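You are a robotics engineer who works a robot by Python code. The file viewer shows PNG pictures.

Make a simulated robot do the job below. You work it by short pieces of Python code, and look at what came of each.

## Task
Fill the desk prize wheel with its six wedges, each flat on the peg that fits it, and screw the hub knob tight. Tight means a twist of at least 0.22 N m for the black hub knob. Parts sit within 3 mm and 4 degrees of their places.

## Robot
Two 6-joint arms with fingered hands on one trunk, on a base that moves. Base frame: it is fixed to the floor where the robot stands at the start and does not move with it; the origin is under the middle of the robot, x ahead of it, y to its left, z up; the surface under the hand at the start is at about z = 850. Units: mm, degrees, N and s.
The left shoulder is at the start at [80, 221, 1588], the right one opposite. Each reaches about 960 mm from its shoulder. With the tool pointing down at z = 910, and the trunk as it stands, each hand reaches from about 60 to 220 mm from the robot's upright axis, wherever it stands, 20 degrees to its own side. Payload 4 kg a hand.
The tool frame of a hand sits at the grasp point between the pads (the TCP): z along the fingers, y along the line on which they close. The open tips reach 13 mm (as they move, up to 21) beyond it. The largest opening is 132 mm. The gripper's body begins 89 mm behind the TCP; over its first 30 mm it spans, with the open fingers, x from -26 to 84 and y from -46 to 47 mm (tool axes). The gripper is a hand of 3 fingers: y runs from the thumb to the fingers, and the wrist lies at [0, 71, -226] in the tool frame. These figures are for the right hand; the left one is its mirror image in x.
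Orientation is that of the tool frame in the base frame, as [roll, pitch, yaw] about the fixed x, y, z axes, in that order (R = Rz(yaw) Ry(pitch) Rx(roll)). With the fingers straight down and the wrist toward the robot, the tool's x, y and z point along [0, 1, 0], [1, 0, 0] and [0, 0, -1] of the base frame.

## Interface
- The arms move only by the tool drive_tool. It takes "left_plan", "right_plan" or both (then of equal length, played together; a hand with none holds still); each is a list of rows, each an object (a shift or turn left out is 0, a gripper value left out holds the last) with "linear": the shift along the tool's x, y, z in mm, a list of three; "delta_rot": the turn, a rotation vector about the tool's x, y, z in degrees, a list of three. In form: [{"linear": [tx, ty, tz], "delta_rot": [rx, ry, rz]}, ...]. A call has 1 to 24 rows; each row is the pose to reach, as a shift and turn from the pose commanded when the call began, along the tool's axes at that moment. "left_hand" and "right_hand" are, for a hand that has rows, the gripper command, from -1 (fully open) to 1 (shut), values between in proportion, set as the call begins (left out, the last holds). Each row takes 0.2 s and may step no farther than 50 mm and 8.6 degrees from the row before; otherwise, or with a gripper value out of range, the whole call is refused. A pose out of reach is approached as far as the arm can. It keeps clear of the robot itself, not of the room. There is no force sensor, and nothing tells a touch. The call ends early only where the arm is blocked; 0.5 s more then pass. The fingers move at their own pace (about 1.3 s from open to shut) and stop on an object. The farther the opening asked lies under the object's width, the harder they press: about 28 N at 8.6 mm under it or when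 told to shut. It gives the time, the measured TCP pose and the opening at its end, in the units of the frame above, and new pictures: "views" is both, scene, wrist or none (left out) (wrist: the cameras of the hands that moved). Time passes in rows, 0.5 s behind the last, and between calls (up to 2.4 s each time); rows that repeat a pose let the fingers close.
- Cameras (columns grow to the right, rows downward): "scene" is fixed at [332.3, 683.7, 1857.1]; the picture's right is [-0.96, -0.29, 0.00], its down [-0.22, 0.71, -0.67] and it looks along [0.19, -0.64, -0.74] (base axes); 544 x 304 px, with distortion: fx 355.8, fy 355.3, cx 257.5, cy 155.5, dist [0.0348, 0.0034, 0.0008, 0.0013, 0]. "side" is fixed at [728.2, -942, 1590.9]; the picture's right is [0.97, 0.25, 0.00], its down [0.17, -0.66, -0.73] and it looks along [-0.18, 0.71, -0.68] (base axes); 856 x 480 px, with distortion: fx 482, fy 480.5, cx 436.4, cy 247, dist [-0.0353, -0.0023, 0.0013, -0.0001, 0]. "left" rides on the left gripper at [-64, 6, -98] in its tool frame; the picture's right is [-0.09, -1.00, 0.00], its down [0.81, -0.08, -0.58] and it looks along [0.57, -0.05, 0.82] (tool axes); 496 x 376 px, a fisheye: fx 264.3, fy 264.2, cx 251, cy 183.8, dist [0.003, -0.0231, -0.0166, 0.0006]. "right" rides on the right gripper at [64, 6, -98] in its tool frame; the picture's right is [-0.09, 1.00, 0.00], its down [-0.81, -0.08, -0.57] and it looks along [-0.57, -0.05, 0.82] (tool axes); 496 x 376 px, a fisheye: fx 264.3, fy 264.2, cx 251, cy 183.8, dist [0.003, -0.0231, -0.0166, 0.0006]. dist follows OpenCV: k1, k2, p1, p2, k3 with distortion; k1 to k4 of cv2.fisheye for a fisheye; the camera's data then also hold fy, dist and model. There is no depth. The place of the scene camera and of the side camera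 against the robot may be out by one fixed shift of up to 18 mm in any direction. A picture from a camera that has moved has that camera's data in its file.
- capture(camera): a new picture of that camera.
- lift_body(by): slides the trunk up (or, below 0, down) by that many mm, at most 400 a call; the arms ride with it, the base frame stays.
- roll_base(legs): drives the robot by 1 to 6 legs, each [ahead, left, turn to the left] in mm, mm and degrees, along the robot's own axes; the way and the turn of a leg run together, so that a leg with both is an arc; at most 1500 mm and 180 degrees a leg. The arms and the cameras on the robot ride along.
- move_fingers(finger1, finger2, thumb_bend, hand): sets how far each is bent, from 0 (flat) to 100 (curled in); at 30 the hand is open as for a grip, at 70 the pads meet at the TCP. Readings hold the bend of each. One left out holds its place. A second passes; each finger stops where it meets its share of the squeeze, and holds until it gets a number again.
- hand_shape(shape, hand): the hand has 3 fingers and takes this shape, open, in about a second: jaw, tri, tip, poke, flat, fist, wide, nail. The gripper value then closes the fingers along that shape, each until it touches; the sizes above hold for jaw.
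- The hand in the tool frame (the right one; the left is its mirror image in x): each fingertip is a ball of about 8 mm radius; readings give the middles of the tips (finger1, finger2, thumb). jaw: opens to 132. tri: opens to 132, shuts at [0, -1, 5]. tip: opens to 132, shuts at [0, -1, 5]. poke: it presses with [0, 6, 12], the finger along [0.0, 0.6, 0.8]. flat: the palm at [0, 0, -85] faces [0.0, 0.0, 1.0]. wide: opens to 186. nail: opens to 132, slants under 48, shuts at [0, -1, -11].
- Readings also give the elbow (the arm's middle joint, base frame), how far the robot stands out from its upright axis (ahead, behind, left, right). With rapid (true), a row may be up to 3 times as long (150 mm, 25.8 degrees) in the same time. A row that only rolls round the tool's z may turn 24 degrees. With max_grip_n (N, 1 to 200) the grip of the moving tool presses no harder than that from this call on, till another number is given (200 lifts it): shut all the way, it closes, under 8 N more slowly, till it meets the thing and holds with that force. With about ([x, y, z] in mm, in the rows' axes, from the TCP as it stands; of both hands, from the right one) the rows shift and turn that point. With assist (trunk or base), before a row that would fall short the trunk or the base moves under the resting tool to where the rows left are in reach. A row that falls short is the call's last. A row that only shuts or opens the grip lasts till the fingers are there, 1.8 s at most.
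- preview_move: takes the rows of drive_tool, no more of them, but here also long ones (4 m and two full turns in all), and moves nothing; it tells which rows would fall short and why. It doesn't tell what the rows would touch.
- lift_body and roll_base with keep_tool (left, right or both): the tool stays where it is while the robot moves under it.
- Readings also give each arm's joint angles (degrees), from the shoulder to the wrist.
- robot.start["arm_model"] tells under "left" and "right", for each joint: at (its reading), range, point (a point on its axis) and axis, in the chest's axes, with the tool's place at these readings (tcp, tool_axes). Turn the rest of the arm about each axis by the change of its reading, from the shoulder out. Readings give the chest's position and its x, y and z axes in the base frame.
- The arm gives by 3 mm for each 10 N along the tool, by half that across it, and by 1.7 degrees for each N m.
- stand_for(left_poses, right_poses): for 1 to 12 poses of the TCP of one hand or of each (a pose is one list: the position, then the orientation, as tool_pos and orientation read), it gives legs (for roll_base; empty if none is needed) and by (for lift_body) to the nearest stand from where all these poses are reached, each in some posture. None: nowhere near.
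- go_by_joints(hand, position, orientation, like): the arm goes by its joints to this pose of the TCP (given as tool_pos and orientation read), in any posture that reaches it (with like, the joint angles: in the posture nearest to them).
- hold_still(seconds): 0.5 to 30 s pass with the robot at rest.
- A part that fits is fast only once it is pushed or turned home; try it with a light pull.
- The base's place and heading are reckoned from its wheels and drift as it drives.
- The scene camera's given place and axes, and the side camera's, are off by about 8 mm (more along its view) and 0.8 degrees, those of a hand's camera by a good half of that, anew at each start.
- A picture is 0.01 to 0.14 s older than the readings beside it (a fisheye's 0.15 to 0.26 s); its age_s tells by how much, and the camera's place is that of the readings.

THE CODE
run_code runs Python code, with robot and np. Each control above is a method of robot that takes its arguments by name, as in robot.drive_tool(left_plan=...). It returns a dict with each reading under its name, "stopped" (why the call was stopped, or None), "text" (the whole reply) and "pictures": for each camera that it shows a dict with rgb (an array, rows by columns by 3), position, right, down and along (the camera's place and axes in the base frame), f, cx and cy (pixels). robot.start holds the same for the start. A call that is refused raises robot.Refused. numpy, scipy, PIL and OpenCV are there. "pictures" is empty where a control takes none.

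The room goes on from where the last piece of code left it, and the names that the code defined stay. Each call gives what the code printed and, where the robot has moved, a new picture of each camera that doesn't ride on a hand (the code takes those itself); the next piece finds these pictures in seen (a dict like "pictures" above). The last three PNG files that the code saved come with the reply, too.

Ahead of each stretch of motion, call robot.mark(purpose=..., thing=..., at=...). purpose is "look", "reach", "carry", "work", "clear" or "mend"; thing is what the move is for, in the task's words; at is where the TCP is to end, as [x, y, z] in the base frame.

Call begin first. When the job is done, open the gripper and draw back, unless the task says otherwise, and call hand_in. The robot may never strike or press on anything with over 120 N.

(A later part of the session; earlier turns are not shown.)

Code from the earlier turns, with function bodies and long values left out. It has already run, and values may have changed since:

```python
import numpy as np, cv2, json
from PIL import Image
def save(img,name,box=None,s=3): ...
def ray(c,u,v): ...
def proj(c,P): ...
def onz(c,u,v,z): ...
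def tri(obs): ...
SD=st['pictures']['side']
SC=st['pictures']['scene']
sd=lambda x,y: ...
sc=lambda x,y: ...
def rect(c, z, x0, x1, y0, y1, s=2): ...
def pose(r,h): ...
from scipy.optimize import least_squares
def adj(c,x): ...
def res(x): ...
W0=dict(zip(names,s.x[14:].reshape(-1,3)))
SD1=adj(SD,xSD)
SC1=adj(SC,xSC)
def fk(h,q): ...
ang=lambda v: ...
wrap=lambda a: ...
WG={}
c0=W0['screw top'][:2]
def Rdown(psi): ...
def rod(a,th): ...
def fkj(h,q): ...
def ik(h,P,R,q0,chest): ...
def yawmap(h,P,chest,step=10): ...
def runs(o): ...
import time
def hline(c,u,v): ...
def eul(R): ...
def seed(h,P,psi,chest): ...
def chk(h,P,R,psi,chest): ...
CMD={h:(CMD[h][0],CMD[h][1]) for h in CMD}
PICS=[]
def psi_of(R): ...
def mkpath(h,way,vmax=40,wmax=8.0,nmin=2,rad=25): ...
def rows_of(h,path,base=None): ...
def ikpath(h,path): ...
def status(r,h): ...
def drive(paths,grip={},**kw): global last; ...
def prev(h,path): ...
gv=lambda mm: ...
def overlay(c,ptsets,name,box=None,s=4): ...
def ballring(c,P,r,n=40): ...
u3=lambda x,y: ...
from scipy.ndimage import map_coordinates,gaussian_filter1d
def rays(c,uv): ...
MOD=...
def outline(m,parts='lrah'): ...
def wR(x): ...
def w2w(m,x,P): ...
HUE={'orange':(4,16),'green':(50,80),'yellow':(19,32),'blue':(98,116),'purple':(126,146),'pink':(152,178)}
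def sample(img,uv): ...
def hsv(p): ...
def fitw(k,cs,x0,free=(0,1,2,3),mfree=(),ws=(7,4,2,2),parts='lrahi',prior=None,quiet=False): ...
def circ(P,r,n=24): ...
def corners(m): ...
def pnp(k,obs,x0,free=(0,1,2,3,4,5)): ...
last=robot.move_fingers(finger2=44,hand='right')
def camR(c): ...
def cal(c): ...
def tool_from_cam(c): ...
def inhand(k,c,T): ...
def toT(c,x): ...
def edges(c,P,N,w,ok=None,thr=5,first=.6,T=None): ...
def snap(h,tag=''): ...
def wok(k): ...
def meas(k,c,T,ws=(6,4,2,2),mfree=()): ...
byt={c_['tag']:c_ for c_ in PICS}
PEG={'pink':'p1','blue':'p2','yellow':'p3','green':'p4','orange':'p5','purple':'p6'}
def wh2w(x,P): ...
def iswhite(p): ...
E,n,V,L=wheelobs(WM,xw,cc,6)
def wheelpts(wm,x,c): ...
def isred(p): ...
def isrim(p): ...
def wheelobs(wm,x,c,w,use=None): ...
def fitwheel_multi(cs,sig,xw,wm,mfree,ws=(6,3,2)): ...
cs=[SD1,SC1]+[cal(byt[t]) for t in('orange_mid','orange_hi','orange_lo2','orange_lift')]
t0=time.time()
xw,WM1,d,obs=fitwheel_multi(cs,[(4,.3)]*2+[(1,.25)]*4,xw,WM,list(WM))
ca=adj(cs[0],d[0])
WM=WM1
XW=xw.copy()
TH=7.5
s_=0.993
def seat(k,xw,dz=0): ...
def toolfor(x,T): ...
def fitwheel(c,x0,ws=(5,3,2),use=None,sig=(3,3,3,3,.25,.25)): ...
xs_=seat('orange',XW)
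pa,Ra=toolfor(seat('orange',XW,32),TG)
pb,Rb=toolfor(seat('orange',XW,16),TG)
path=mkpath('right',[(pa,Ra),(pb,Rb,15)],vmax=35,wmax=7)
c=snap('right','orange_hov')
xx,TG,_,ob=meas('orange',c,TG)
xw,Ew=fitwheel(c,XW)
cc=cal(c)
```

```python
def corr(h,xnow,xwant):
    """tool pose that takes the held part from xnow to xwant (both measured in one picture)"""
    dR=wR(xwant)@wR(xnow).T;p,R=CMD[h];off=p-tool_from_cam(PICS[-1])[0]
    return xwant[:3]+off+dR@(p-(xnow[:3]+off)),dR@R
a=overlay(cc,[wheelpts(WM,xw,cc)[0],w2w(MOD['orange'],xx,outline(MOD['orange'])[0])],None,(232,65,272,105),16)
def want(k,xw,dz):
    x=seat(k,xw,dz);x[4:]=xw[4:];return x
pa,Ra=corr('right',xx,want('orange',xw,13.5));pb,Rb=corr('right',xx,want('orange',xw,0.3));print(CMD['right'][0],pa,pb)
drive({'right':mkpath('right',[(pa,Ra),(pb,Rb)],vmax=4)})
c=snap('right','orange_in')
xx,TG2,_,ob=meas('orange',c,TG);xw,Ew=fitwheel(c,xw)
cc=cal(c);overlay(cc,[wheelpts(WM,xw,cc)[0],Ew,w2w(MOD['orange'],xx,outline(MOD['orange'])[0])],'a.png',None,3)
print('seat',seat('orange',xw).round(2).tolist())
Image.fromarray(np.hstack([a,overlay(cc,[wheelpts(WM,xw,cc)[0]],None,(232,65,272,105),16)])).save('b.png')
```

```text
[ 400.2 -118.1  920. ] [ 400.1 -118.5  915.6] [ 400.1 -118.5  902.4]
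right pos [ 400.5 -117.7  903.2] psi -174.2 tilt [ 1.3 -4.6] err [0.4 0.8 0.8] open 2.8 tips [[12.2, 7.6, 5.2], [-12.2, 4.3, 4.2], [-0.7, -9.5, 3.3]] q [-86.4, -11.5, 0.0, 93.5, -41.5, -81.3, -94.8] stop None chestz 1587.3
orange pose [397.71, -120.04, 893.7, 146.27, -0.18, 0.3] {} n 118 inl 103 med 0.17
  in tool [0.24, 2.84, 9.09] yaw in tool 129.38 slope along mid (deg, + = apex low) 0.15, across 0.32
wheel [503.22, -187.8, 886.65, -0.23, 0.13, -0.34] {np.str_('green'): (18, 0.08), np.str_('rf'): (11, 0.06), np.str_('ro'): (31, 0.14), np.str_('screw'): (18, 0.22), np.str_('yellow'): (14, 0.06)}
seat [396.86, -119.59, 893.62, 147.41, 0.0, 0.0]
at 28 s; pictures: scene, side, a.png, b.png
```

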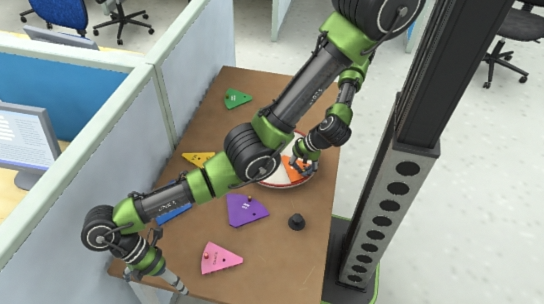

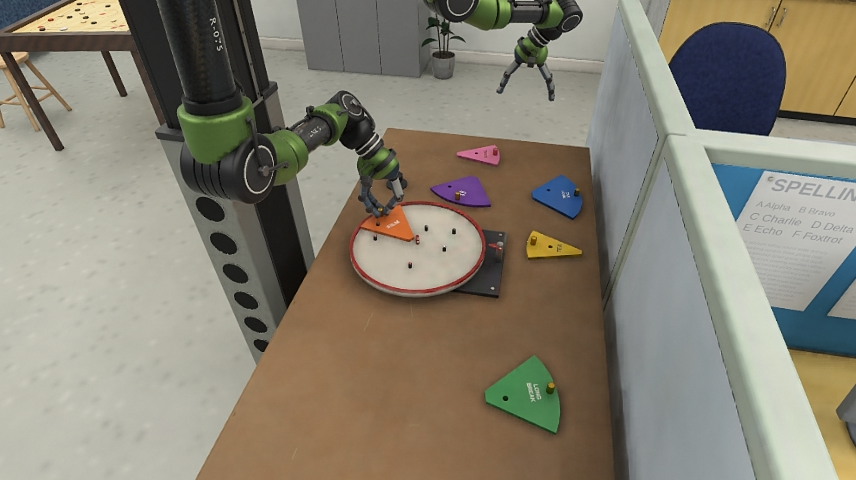

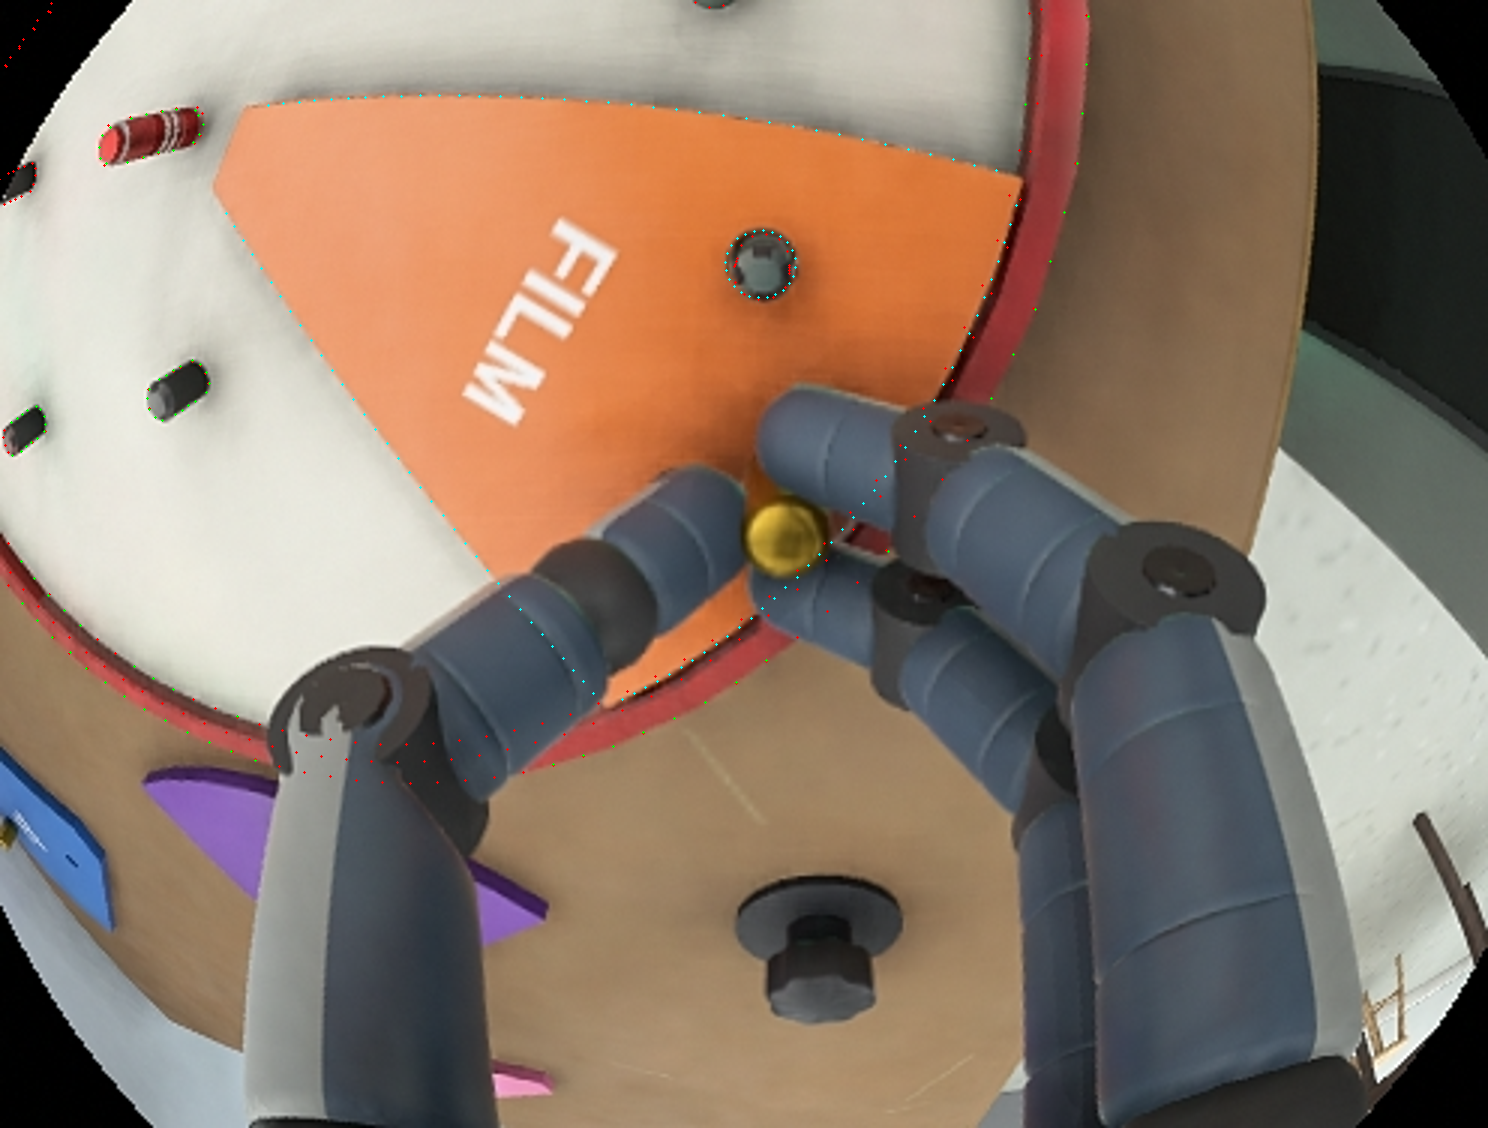

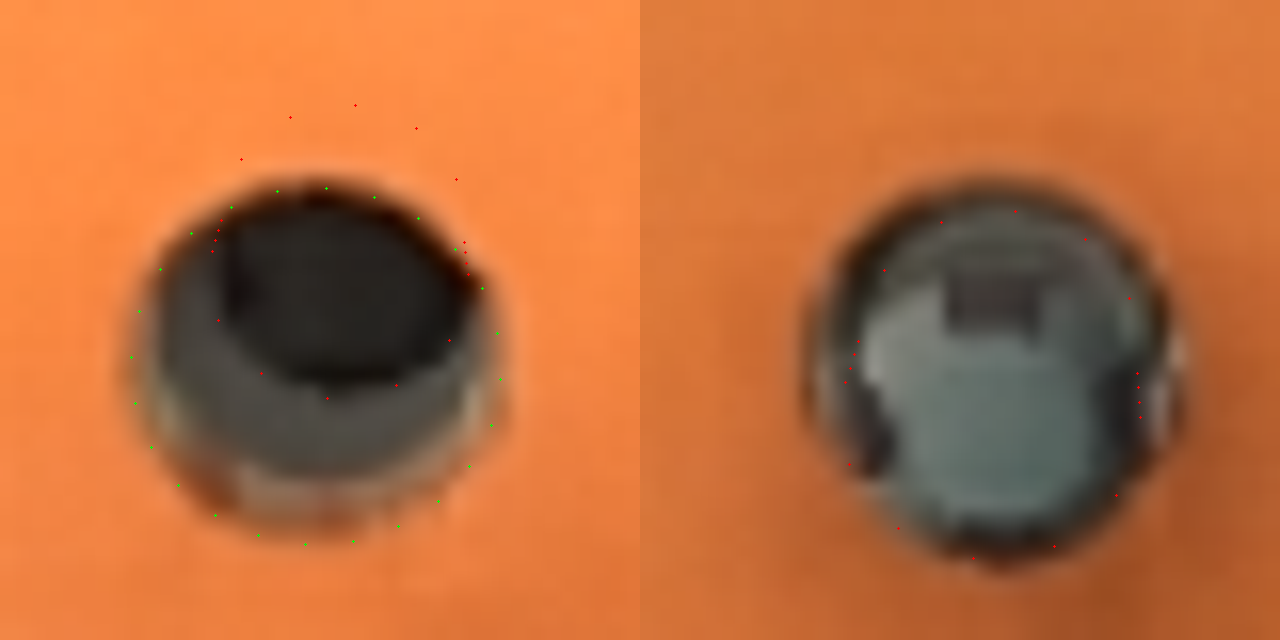

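```python
xt=want('orange',xw,0);xt[2]=xx[2];xt[4:]=xx[4:]
pa,Ra=corr('right',xx,xt);print(pa-CMD['right'][0])
drive({'right':[(pa,Ra)]*2})
c=snap('right','orange_in2')
xx,TG2,_,ob=meas('orange',c,TG2);xw,Ew=fitwheel(c,xw)
print('seat',seat('orange',xw).round(2).tolist())
```

```text
[-0.9  0.5 -0. ]
right pos [ 400.1 -117.3  903. ] psi -173.4 tilt [ 1.2 -4.6] err [0.9 0.6 0.6] open 2.8 tips [[12.2, 7.6, 5.2], [-12.2, 4.3, 4.2], [-0.7, -9.5, 3.3]] q [-86.5, -11.6, 0.0, 93.6, -41.5, -80.8, -95.4] stop None chestz 1587.2
orange pose [396.82, -119.5, 894.52, 147.09, -0.31, 0.34] {} n 117 inl 100 med 0.14
  in tool [0.26, 2.87, 8.91] yaw in tool 129.50 slope along mid (deg, + = apex low) 0.12, across 0.45
wheel [503.2, -185.79, 887.46, 0.58, -0.07, -0.24] {np.str_('green'): (18, 0.06), np.str_('rf'): (11, 0.11), np.str_('ro'): (31, 0.13), np.str_('screw'): (18, 0.28), np.str_('yellow'): (14, 0.06)}
seat [395.87, -119.11, 894.49, 148.23, 0.0, 0.0]
at 28 s; pictures: scene, side
```

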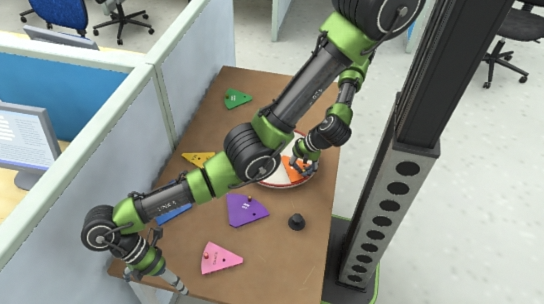

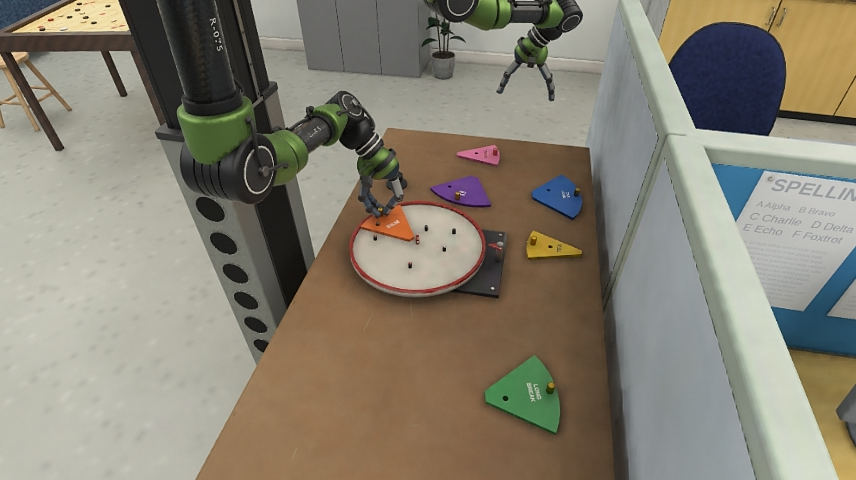

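```python
def flow(a,b,pts_,r=14):
    A=cv2.cvtColor(a['rgb'],cv2.COLOR_RGB2GRAY);B=cv2.cvtColor(b['rgb'],cv2.COLOR_RGB2GRAY)
    p=np.array(list(pts_.values()),np.float32).reshape(-1,1,2)
    q,s,e=cv2.calcOpticalFlowPyrLK(A,B,p,None,winSize=(2*r+1,2*r+1),maxLevel=2)
    for k,d in zip(pts_,(q-p)[:,0]): print(k,d.round(2).tolist())
fp={'knob':(273,318),'green peg':(59,130),'screw':(50,45),'hole':(254,88),'FILM':(180,105),'purple':(60,262),'chair':(478,290),'finger':(320,142)}
flow(PICS[-2],PICS[-1],fp)
print(PICS[-2]['position'],PICS[-1]['position'],PICS[-2]['age_s'],PICS[-1]['age_s'],last['time_s'])
c2=snap('right','x');flow(PICS[-2],PICS[-1],fp)
```

```text
knob [-0.3100000023841858, 0.18000000715255737]
green peg [-0.41999998688697815, -0.1599999964237213]
screw [-0.3199999928474426, -0.3499999940395355]
hole [0.1599999964237213, -0.2199999988079071]
FILM [-0.17000000178813934, -0.09000000357627869]
purple [-0.8799999952316284, -0.20999999344348907]
chair [-0.18000000715255737, 0.5600000023841858]
finger [0.14000000059604645, 0.0]
[ 398.6 -175.2 1005.1] [ 399.  -174.3 1005.9] 0.217 0.217 28.2
knob [0.07999999821186066, -0.12999999523162842]
green peg [0.05000000074505806, -0.03999999910593033]
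screw [0.03999999910593033, -0.009999999776482582]
hole [0.019999999552965164, 0.029999999329447746]
FILM [0.03999999910593033, 0.009999999776482582]
purple [0.25999999046325684, -0.019999999552965164]
chair [0.05000000074505806, 0.09000000357627869]
finger [-0.009999999776482582, -0.029999999329447746]
at 28 s; pictures: none, as the robot has not moved
```

```python
xt=want('orange',xw,0);xt[2]=xx[2]+0.3;xt[4:]=xx[4:]
pa,Ra=corr('right',xx,xt);print(pa-CMD['right'][0])
drive({'right':[(pa,Ra)]*2})
c=snap('right','orange_in3')
xx,TG2,_,ob=meas('orange',c,TG2);xw,Ew=fitwheel(c,xw)
print('seat',seat('orange',xw).round(2).tolist());flow(PICS[-2],PICS[-1],fp)
```

```text
[-1.   0.4  0.3]
right pos [ 399.8 -117.2  903.5] psi -171.9 tilt [ 1.3 -4.7] err [1.6 0.3 0.8] open 2.8 tips [[12.2, 7.6, 5.2], [-12.2, 4.3, 4.2], [-0.7, -9.5, 3.3]] q [-86.6, -11.7, 0.0, 93.8, -41.4, -80.2, -96.4] stop None chestz 1587.1
orange pose [397.68, -118.41, 894.26, 147.86, -0.28, 0.14] {} n 118 inl 107 med 0.17
  in tool [0.28, 2.92, 9.07] yaw in tool 130.01 slope along mid (deg, + = apex low) -0.03, across 0.31
wheel [504.76, -185.29, 887.42, 0.49, -0.05, -0.29] {np.str_('green'): (18, 0.07), np.str_('rf'): (14, 0.08), np.str_('ro'): (31, 0.13), np.str_('screw'): (18, 0.26), np.str_('yellow'): (12, 0.06)}
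seat [397.54, -118.43, 894.39, 148.14, 0.0, 0.0]
knob [-5.190000057220459, 0.10000000149011612]
green peg [-1.4900000095367432, -5.190000057220459]
screw [1.1299999952316284, -5.699999809265137]
hole [0.38999998569488525, -0.5799999833106995]
FILM [0.4099999964237213, -0.7099999785423279]
purple [-4.900000095367432, -3.880000114440918]
chair [-4.929999828338623, 4.010000228881836]
finger [0.11999999731779099, 0.07999999821186066]
at 29 s; pictures: scene, side
```

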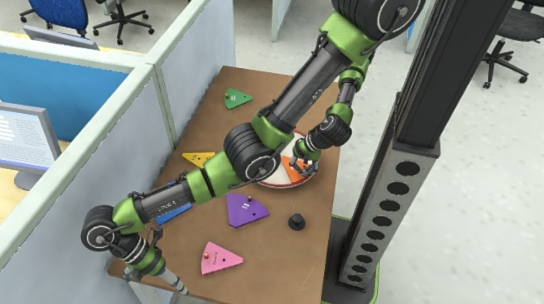

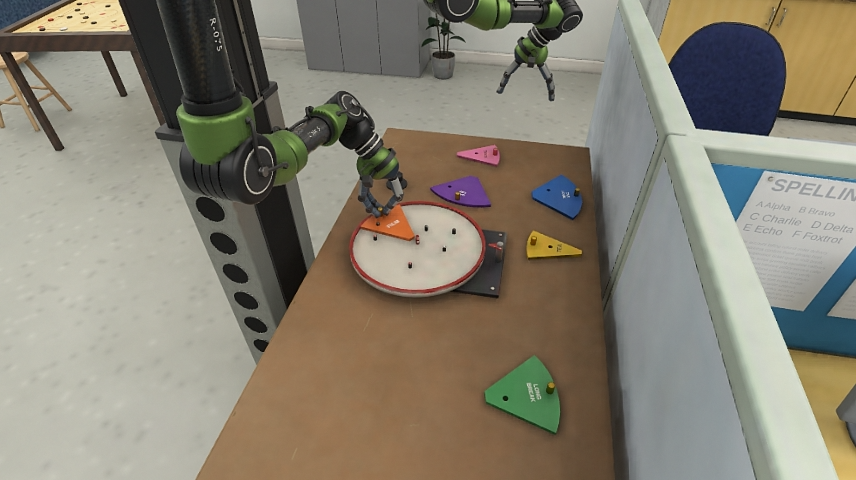

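```python
robot.mark(purpose='clear',thing='orange wedge',at=[400,-117,945])
p,R=CMD['right']
drive({'right':[(p+[0,0,.5],R),(p+[0,0,1.5],R)]},{'right':gv(16)})
c=snap('right','orange_out');save(c['rgb'],'a.png',None,3)
xx,_,_,ob=meas('orange',c,TG2);xw,Ew=fitwheel(c,xw)
print('seat',seat('orange',xw).round(2).tolist());flow(PICS[-2],PICS[-1],fp)
```

```text
right pos [ 399.6 -117.4  903.1] psi -171.8 tilt [ 1.3 -4.7] err [ 1.4  0.1 -1.1] open 17.4 tips [[12.0, 16.0, 4.1], [-12.9, 16.8, 5.6], [0.0, -17.0, 4.2]] q [-86.7, -11.8, 0.0, 93.7, -41.4, -80.1, -96.4] stop None chestz 1587.2
orange pose [397.11, -118.73, 894.38, 148.35, -0.31, 0.39] {} n 122 inl 110 med 0.14
  in tool [0.49, 3.3, 8.45] yaw in tool 129.63 slope along mid (deg, + = apex low) 0.17, across 0.47
wheel [504.71, -186.83, 887.4, -0.22, -0.0, -0.33] {np.str_('green'): (18, 0.07), np.str_('rf'): (12, 0.08), np.str_('ro'): (31, 0.2), np.str_('screw'): (16, 0.32), np.str_('yellow'): (10, 0.09)}
seat [398.33, -118.65, 894.31, 147.43, 0.0, 0.0]
knob [-3.680000066757202, 0.5299999713897705]
green peg [-1.7400000095367432, -2.5999999046325684]
screw [-0.33000001311302185, -2.9100000858306885]
hole [-0.38999998569488525, -0.30000001192092896]
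FILM [0.6200000047683716, 0.20999999344348907]
purple [-3.059999942779541, -2.140000104904175]
chair [-2.9700000286102295, 2.630000114440918]
finger [1.7300000190734863, -0.8500000238418579]
at 30 s; pictures: scene, side, a.png
```

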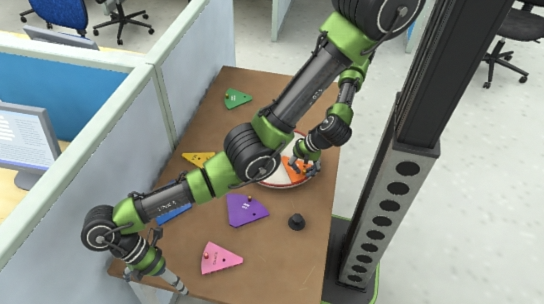

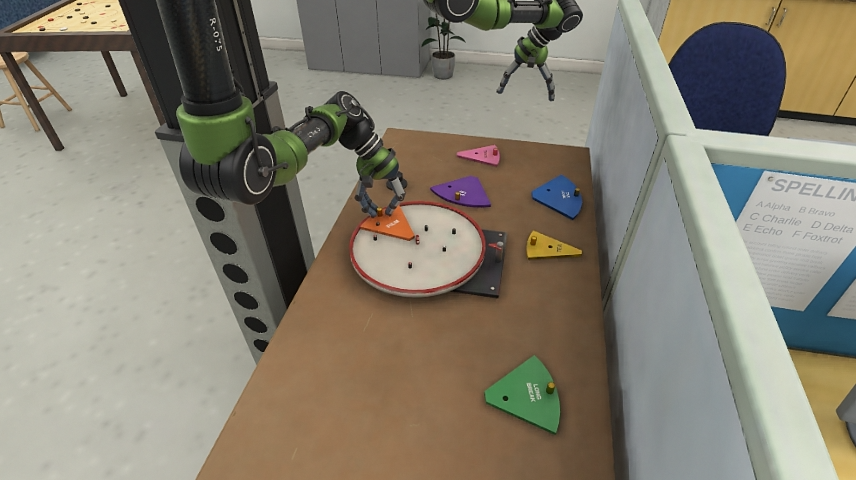

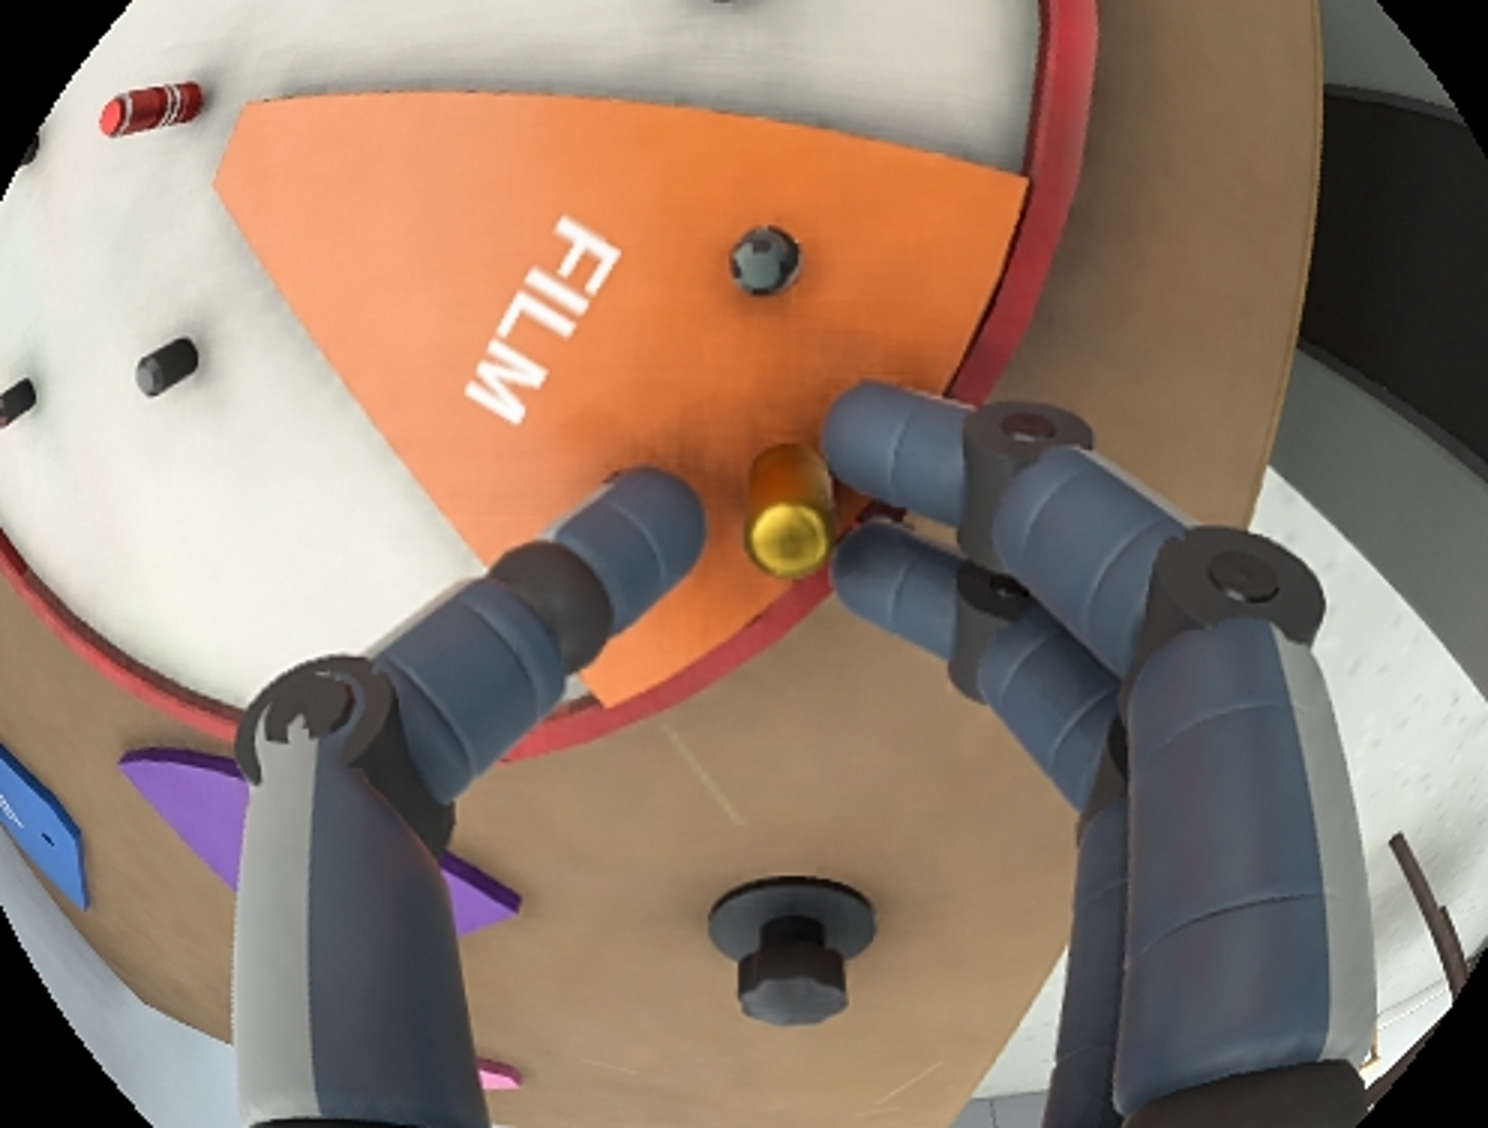

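```python
for k in MOD:
    if k!='orange': MOD[k].update(R=MOD['orange']['R'],sx=MOD['orange']['sx'],xi=18.3,rh=4.88)
def x_init(k): return np.r_[WG[k]['stud'],863,WG[k]['mid'],0,0]
p,R=CMD['right'];psi=76;Rg=Rdown(psi);G=np.r_[WG['green']['stud'],0]-Rg[:,1]*2.5
robot.mark(purpose='reach',thing='green wedge',at=[float(G[0]),float(G[1]),875])
path=mkpath('right',[(p+[0,0,42],R,20),(G+[0,0,940],Rg),(G+[0,0,900],Rg,25)],vmax=42,wmax=8)
o=ikpath('right',path);print(len(path),o[:,-2:].T,o[-1])
drive({'right':path},{'right':gv(30)})
c=snap('right','green_lo')
xx,m,ob=fitw('green',[cal(c)],x_init('green'),(0,1,2,3),(),ws=(10,7,4,2),parts='lra')
xx,m,ob=fitw('green',[cal(c)],xx,(0,1,2,3),('hx','hy','xi'),ws=(8,4,2,2))
print(toT(c,xx)[0]);overlay(cal(c),[w2w(m,xx,outline(m,'lrahi')[0]),ob[0][1][ob[0][3]],circ(xx[:3],6),circ(xx[:3]+[0,0,18],6)],'a.png',None,3)
```

```text
20 [[ 0.1  0.   0.   0.   0.   0.   0.   0.   0.   0.   0.   0.   0.   0.   0.   0.   0.   0.   0.   0.3]
 [20.6 20.6 22.  27.2 29.4 29.7 30.1 30.4 30.4 30.2 29.5 28.6 27.5 26.2 25.1 24.3 24.2 26.4 30.5 32. ]] [  0.4  29.1  40.6 -39.  -83.  -66.8   0.3  32. ]
right pos [ 811.1 -472.6  899.4] psi 76.1 tilt [-0.1  0.1] err [ 0.1  0.8 -0.6] open 30.9 tips [[12.4, 23.4, 5.1], [-12.7, 22.6, 5.1], [0.4, -23.5, 3.8]] q [0.1, 28.1, 0.0, 42.9, -38.8, -83.8, -67.4] stop None chestz 1587.4
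green pose [813.03, -470.94, 861.54, 18.2, 0.0, 0.0] {} n 79 inl 78 med 0.12
green pose [813.03, -470.93, 861.59, 18.26, 0.0, 0.0] {'hx': 49.86, 'hy': -6.88, 'xi': 39.41} n 107 inl 106 med 0.10
[-0.2  2.  38.1]
at 34 s; pictures: scene, side, a.png
```

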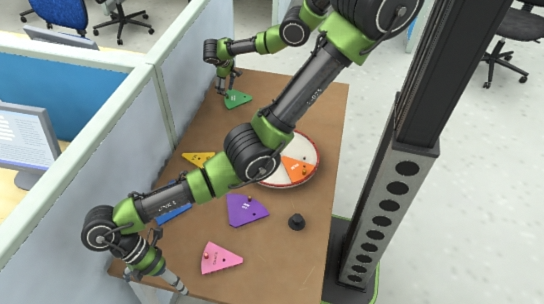

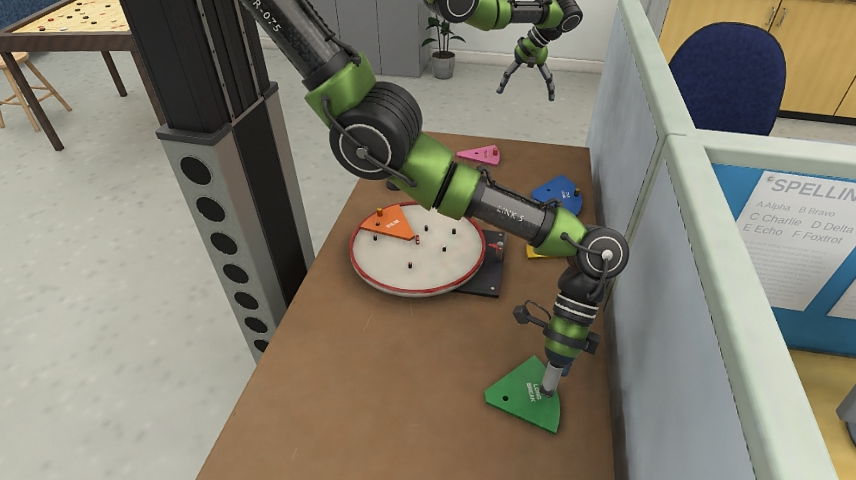

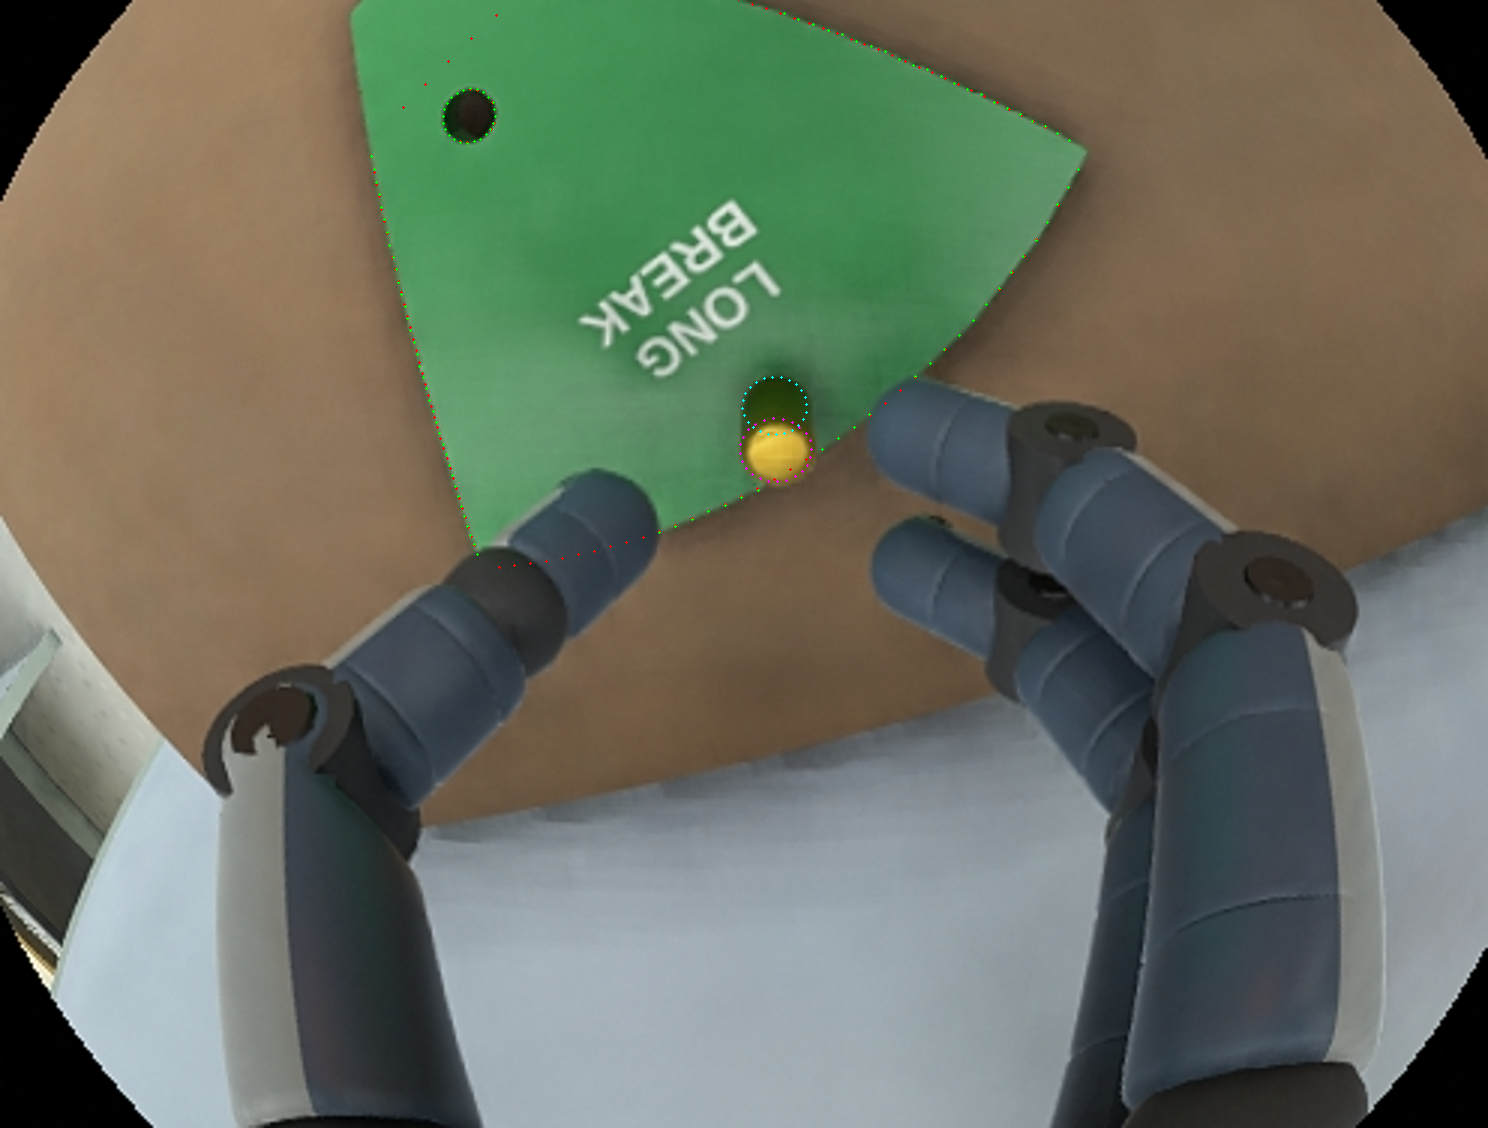

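```python
MOD['green'].update(hx=49.86,hy=-6.88)
def godown(h,T,zt=10.8,xt=0.3,yt=2.7):
    p,R=CMD[h];s=1 if h=='right' else -1
    return drive({h:mkpath(h,[(p+R@(T[0]-[xt*s,yt,zt]),R)],vmax=15)})
TG=toT(c,xx);godown('right',TG)
drive({'right':[CMD['right']]*2},{'right':gv(2.5)},max_grip_n=10);print(last['right_bend'])
c=snap('right','green_grip');xx,TG,_,_=meas('green',c,(np.array([.3,2.7,10.5]),TG[1]))
robot.mark(purpose='carry',thing='green wedge',at=[504,-60,903])
p,R=CMD['right']
drive({'right':mkpath('right',[(p+[0,0,20],R)],vmax=10)});print(last['right_bend'])
c=snap('right','green_lift');save(c['rgb'],'a.png',None,3)
xx,TG,_,_=meas('green',c,TG,ws=(10,6,4,2,2))
```

```text
right pos [ 812.2 -473.3  873.6] psi 76.1 tilt [-0.1  0.1] err [0.9 1.  0.9] open 31.0 tips [[12.4, 23.4, 5.1], [-12.7, 22.6, 5.1], [0.4, -23.5, 3.8]] q [0.1, 32.8, 0.0, 29.5, -39.8, -77.1, -61.8] stop None chestz 1587.4
right pos [ 812.3 -473.3  873.3] psi 76.1 tilt [-0.1  0.1] err [1.  1.  0.6] open 5.2 tips [[12.2, 7.6, 3.4], [-12.6, 8.3, 4.1], [-0.1, -10.8, 3.3]] q [0.1, 32.8, 0.0, 29.5, -39.8, -77.1, -61.8] stop None chestz 1587.4
[71.0, 70.0, 68.0]
green pose [813.08, -471.17, 864.88, 18.04, -0.65, -0.73] {} n 86 inl 86 med 0.09
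  in tool [0.36, 2.7, 8.26] yaw in tool 148.16 slope along mid (deg, + = apex low) 0.50, across -0.84
right pos [ 810.5 -474.8  894.4] psi 76.1 tilt [-0.1  0.1] err [-0.8 -0.5  1.7] open 5.2 tips [[12.2, 7.6, 3.4], [-12.1, 7.2, 4.8], [-0.1, -10.8, 3.3]] q [0.2, 28.8, 0.0, 40.6, -39.0, -82.4, -66.4] stop None chestz 1587.4
[71.0, 70.0, 68.0]
green pose [812.48, -471.05, 885.02, 16.12, -1.58, -2.34] {} n 87 inl 86 med 0.11
  in tool [0.02, 2.6, 8.28] yaw in tool 150.00 slope along mid (deg, + = apex low) 1.81, across -2.17
at 40 s; pictures: scene, side, a.png
```

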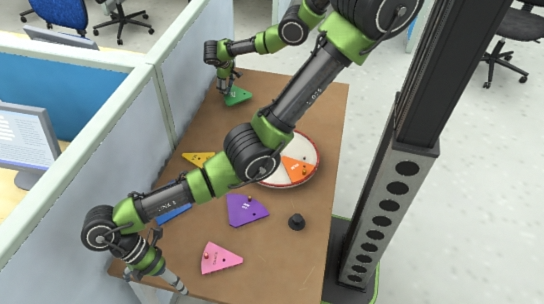

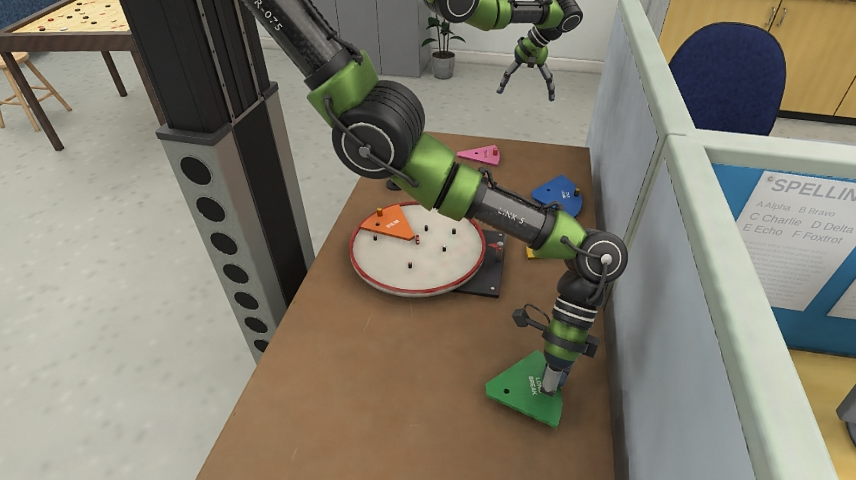

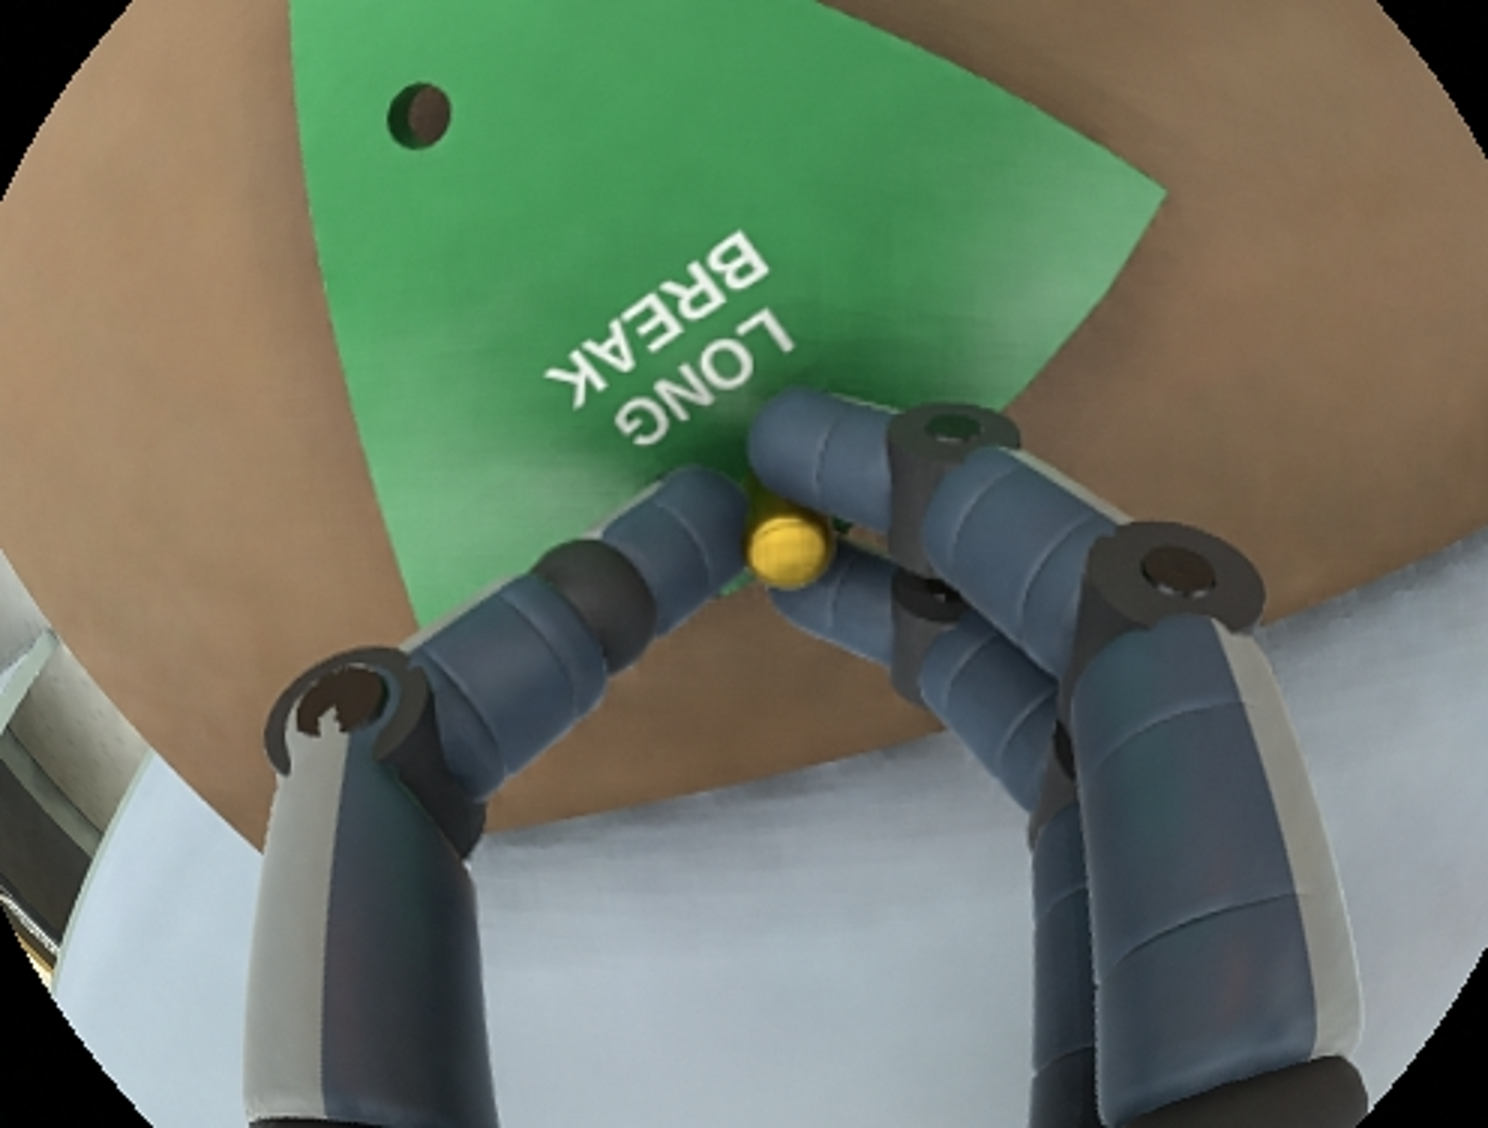

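```python
XW=np.array([504.3,-187.2,886.5,-0.1,0,0])
def carry(h,k,T,via=(),hi=50,lo=15.5):
    p,R=CMD[h];pa,Ra=toolfor(seat(k,XW,hi),T);pb,Rb=toolfor(seat(k,XW,lo),T)
    way=[(np.r_[p[:2],pa[2]],R,25)]+list(via)+[(pa,Ra),(pb,Rb,15)]
    path=mkpath(h,way,vmax=35,wmax=7);o=ikpath(h,path);print(len(path),'ik err',o[:,-2].max().round(1),'margin',o[:,-1].min().round(1),pb,psi_of(Ra))
    return path+[path[-1]]
def look(h,k,T,xw0,tag,ws=(6,4,2,2),mfree=()):
    c=snap(h,tag);x,T,m,ob=meas(k,c,T,ws=ws,mfree=mfree);xw,Ew=fitwheel(c,xw0);cc=cal(c)
    overlay(cc,[wheelpts(WM,xw,cc)[0],Ew,w2w(m,x,outline(m)[0])],'a.png',None,3)
    s=want(k,xw,0);hole=w2w(m,x,[m['hx'],m['hy'],0])[0]-w2w(m,s,[m['hx'],m['hy'],0])[0]
    print('off seat: stud',(x[:3]-s[:3]).round(2).tolist(),'hole',hole.round(2).tolist(),'yaw %.2f'%wrap(x[3]-s[3]),'tilt',(x[4:]-s[4:]).round(2).tolist())
    u,v=proj(cc,w2w(m,x,[m['hx'],m['hy'],0]))[0].astype(int)
    overlay(cc,[wheelpts(WM,xw,cc)[0]],'b.png',(u-24,v-24,u+24,v+24),12)
    return c,x,T,xw
path=carry('right','green',TG);drive({'right':path})
c,xx,TG,xw=look('right','green',TG,XW,'green_hov')
```

```text
21 ik err 0.1 margin 16.8 [507.2 -61.5 917.7] 149.85044282901205
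right pos [507.8 -61.8 917.2] psi 149.8 tilt [-2.3 -1.7] err [ 0.6 -0.3 -0.5] open 5.3 tips [[12.2, 7.6, 3.4], [-12.1, 7.2, 4.8], [-0.1, -10.8, 3.3]] q [-68.9, 5.6, 0.0, 78.4, -38.0, -92.9, -80.8] stop None chestz 1587.7
green pose [505.49, -59.18, 908.97, 89.41, 0.63, -0.82] {} n 87 inl 80 med 0.15
  in tool [-0.24, 2.87, 8.19] yaw in tool 150.46 slope along mid (deg, + = apex low) 0.64, across -0.81
wheel [504.4, -186.9, 886.28, -0.17, -0.08, -0.16] {np.str_('blue'): (15, 0.19), np.str_('green'): (2, 0.12), np.str_('rf'): (17, 0.16), np.str_('ro'): (21, 0.11), np.str_('yellow'): (18, 0.1)}
off seat: stud [0.65, 0.94, 15.24] hole [0.15, 0.9, 14.35] yaw -0.37 tilt [0.71, -0.66]
at 45 s; pictures: scene, side, a.png, b.png
```

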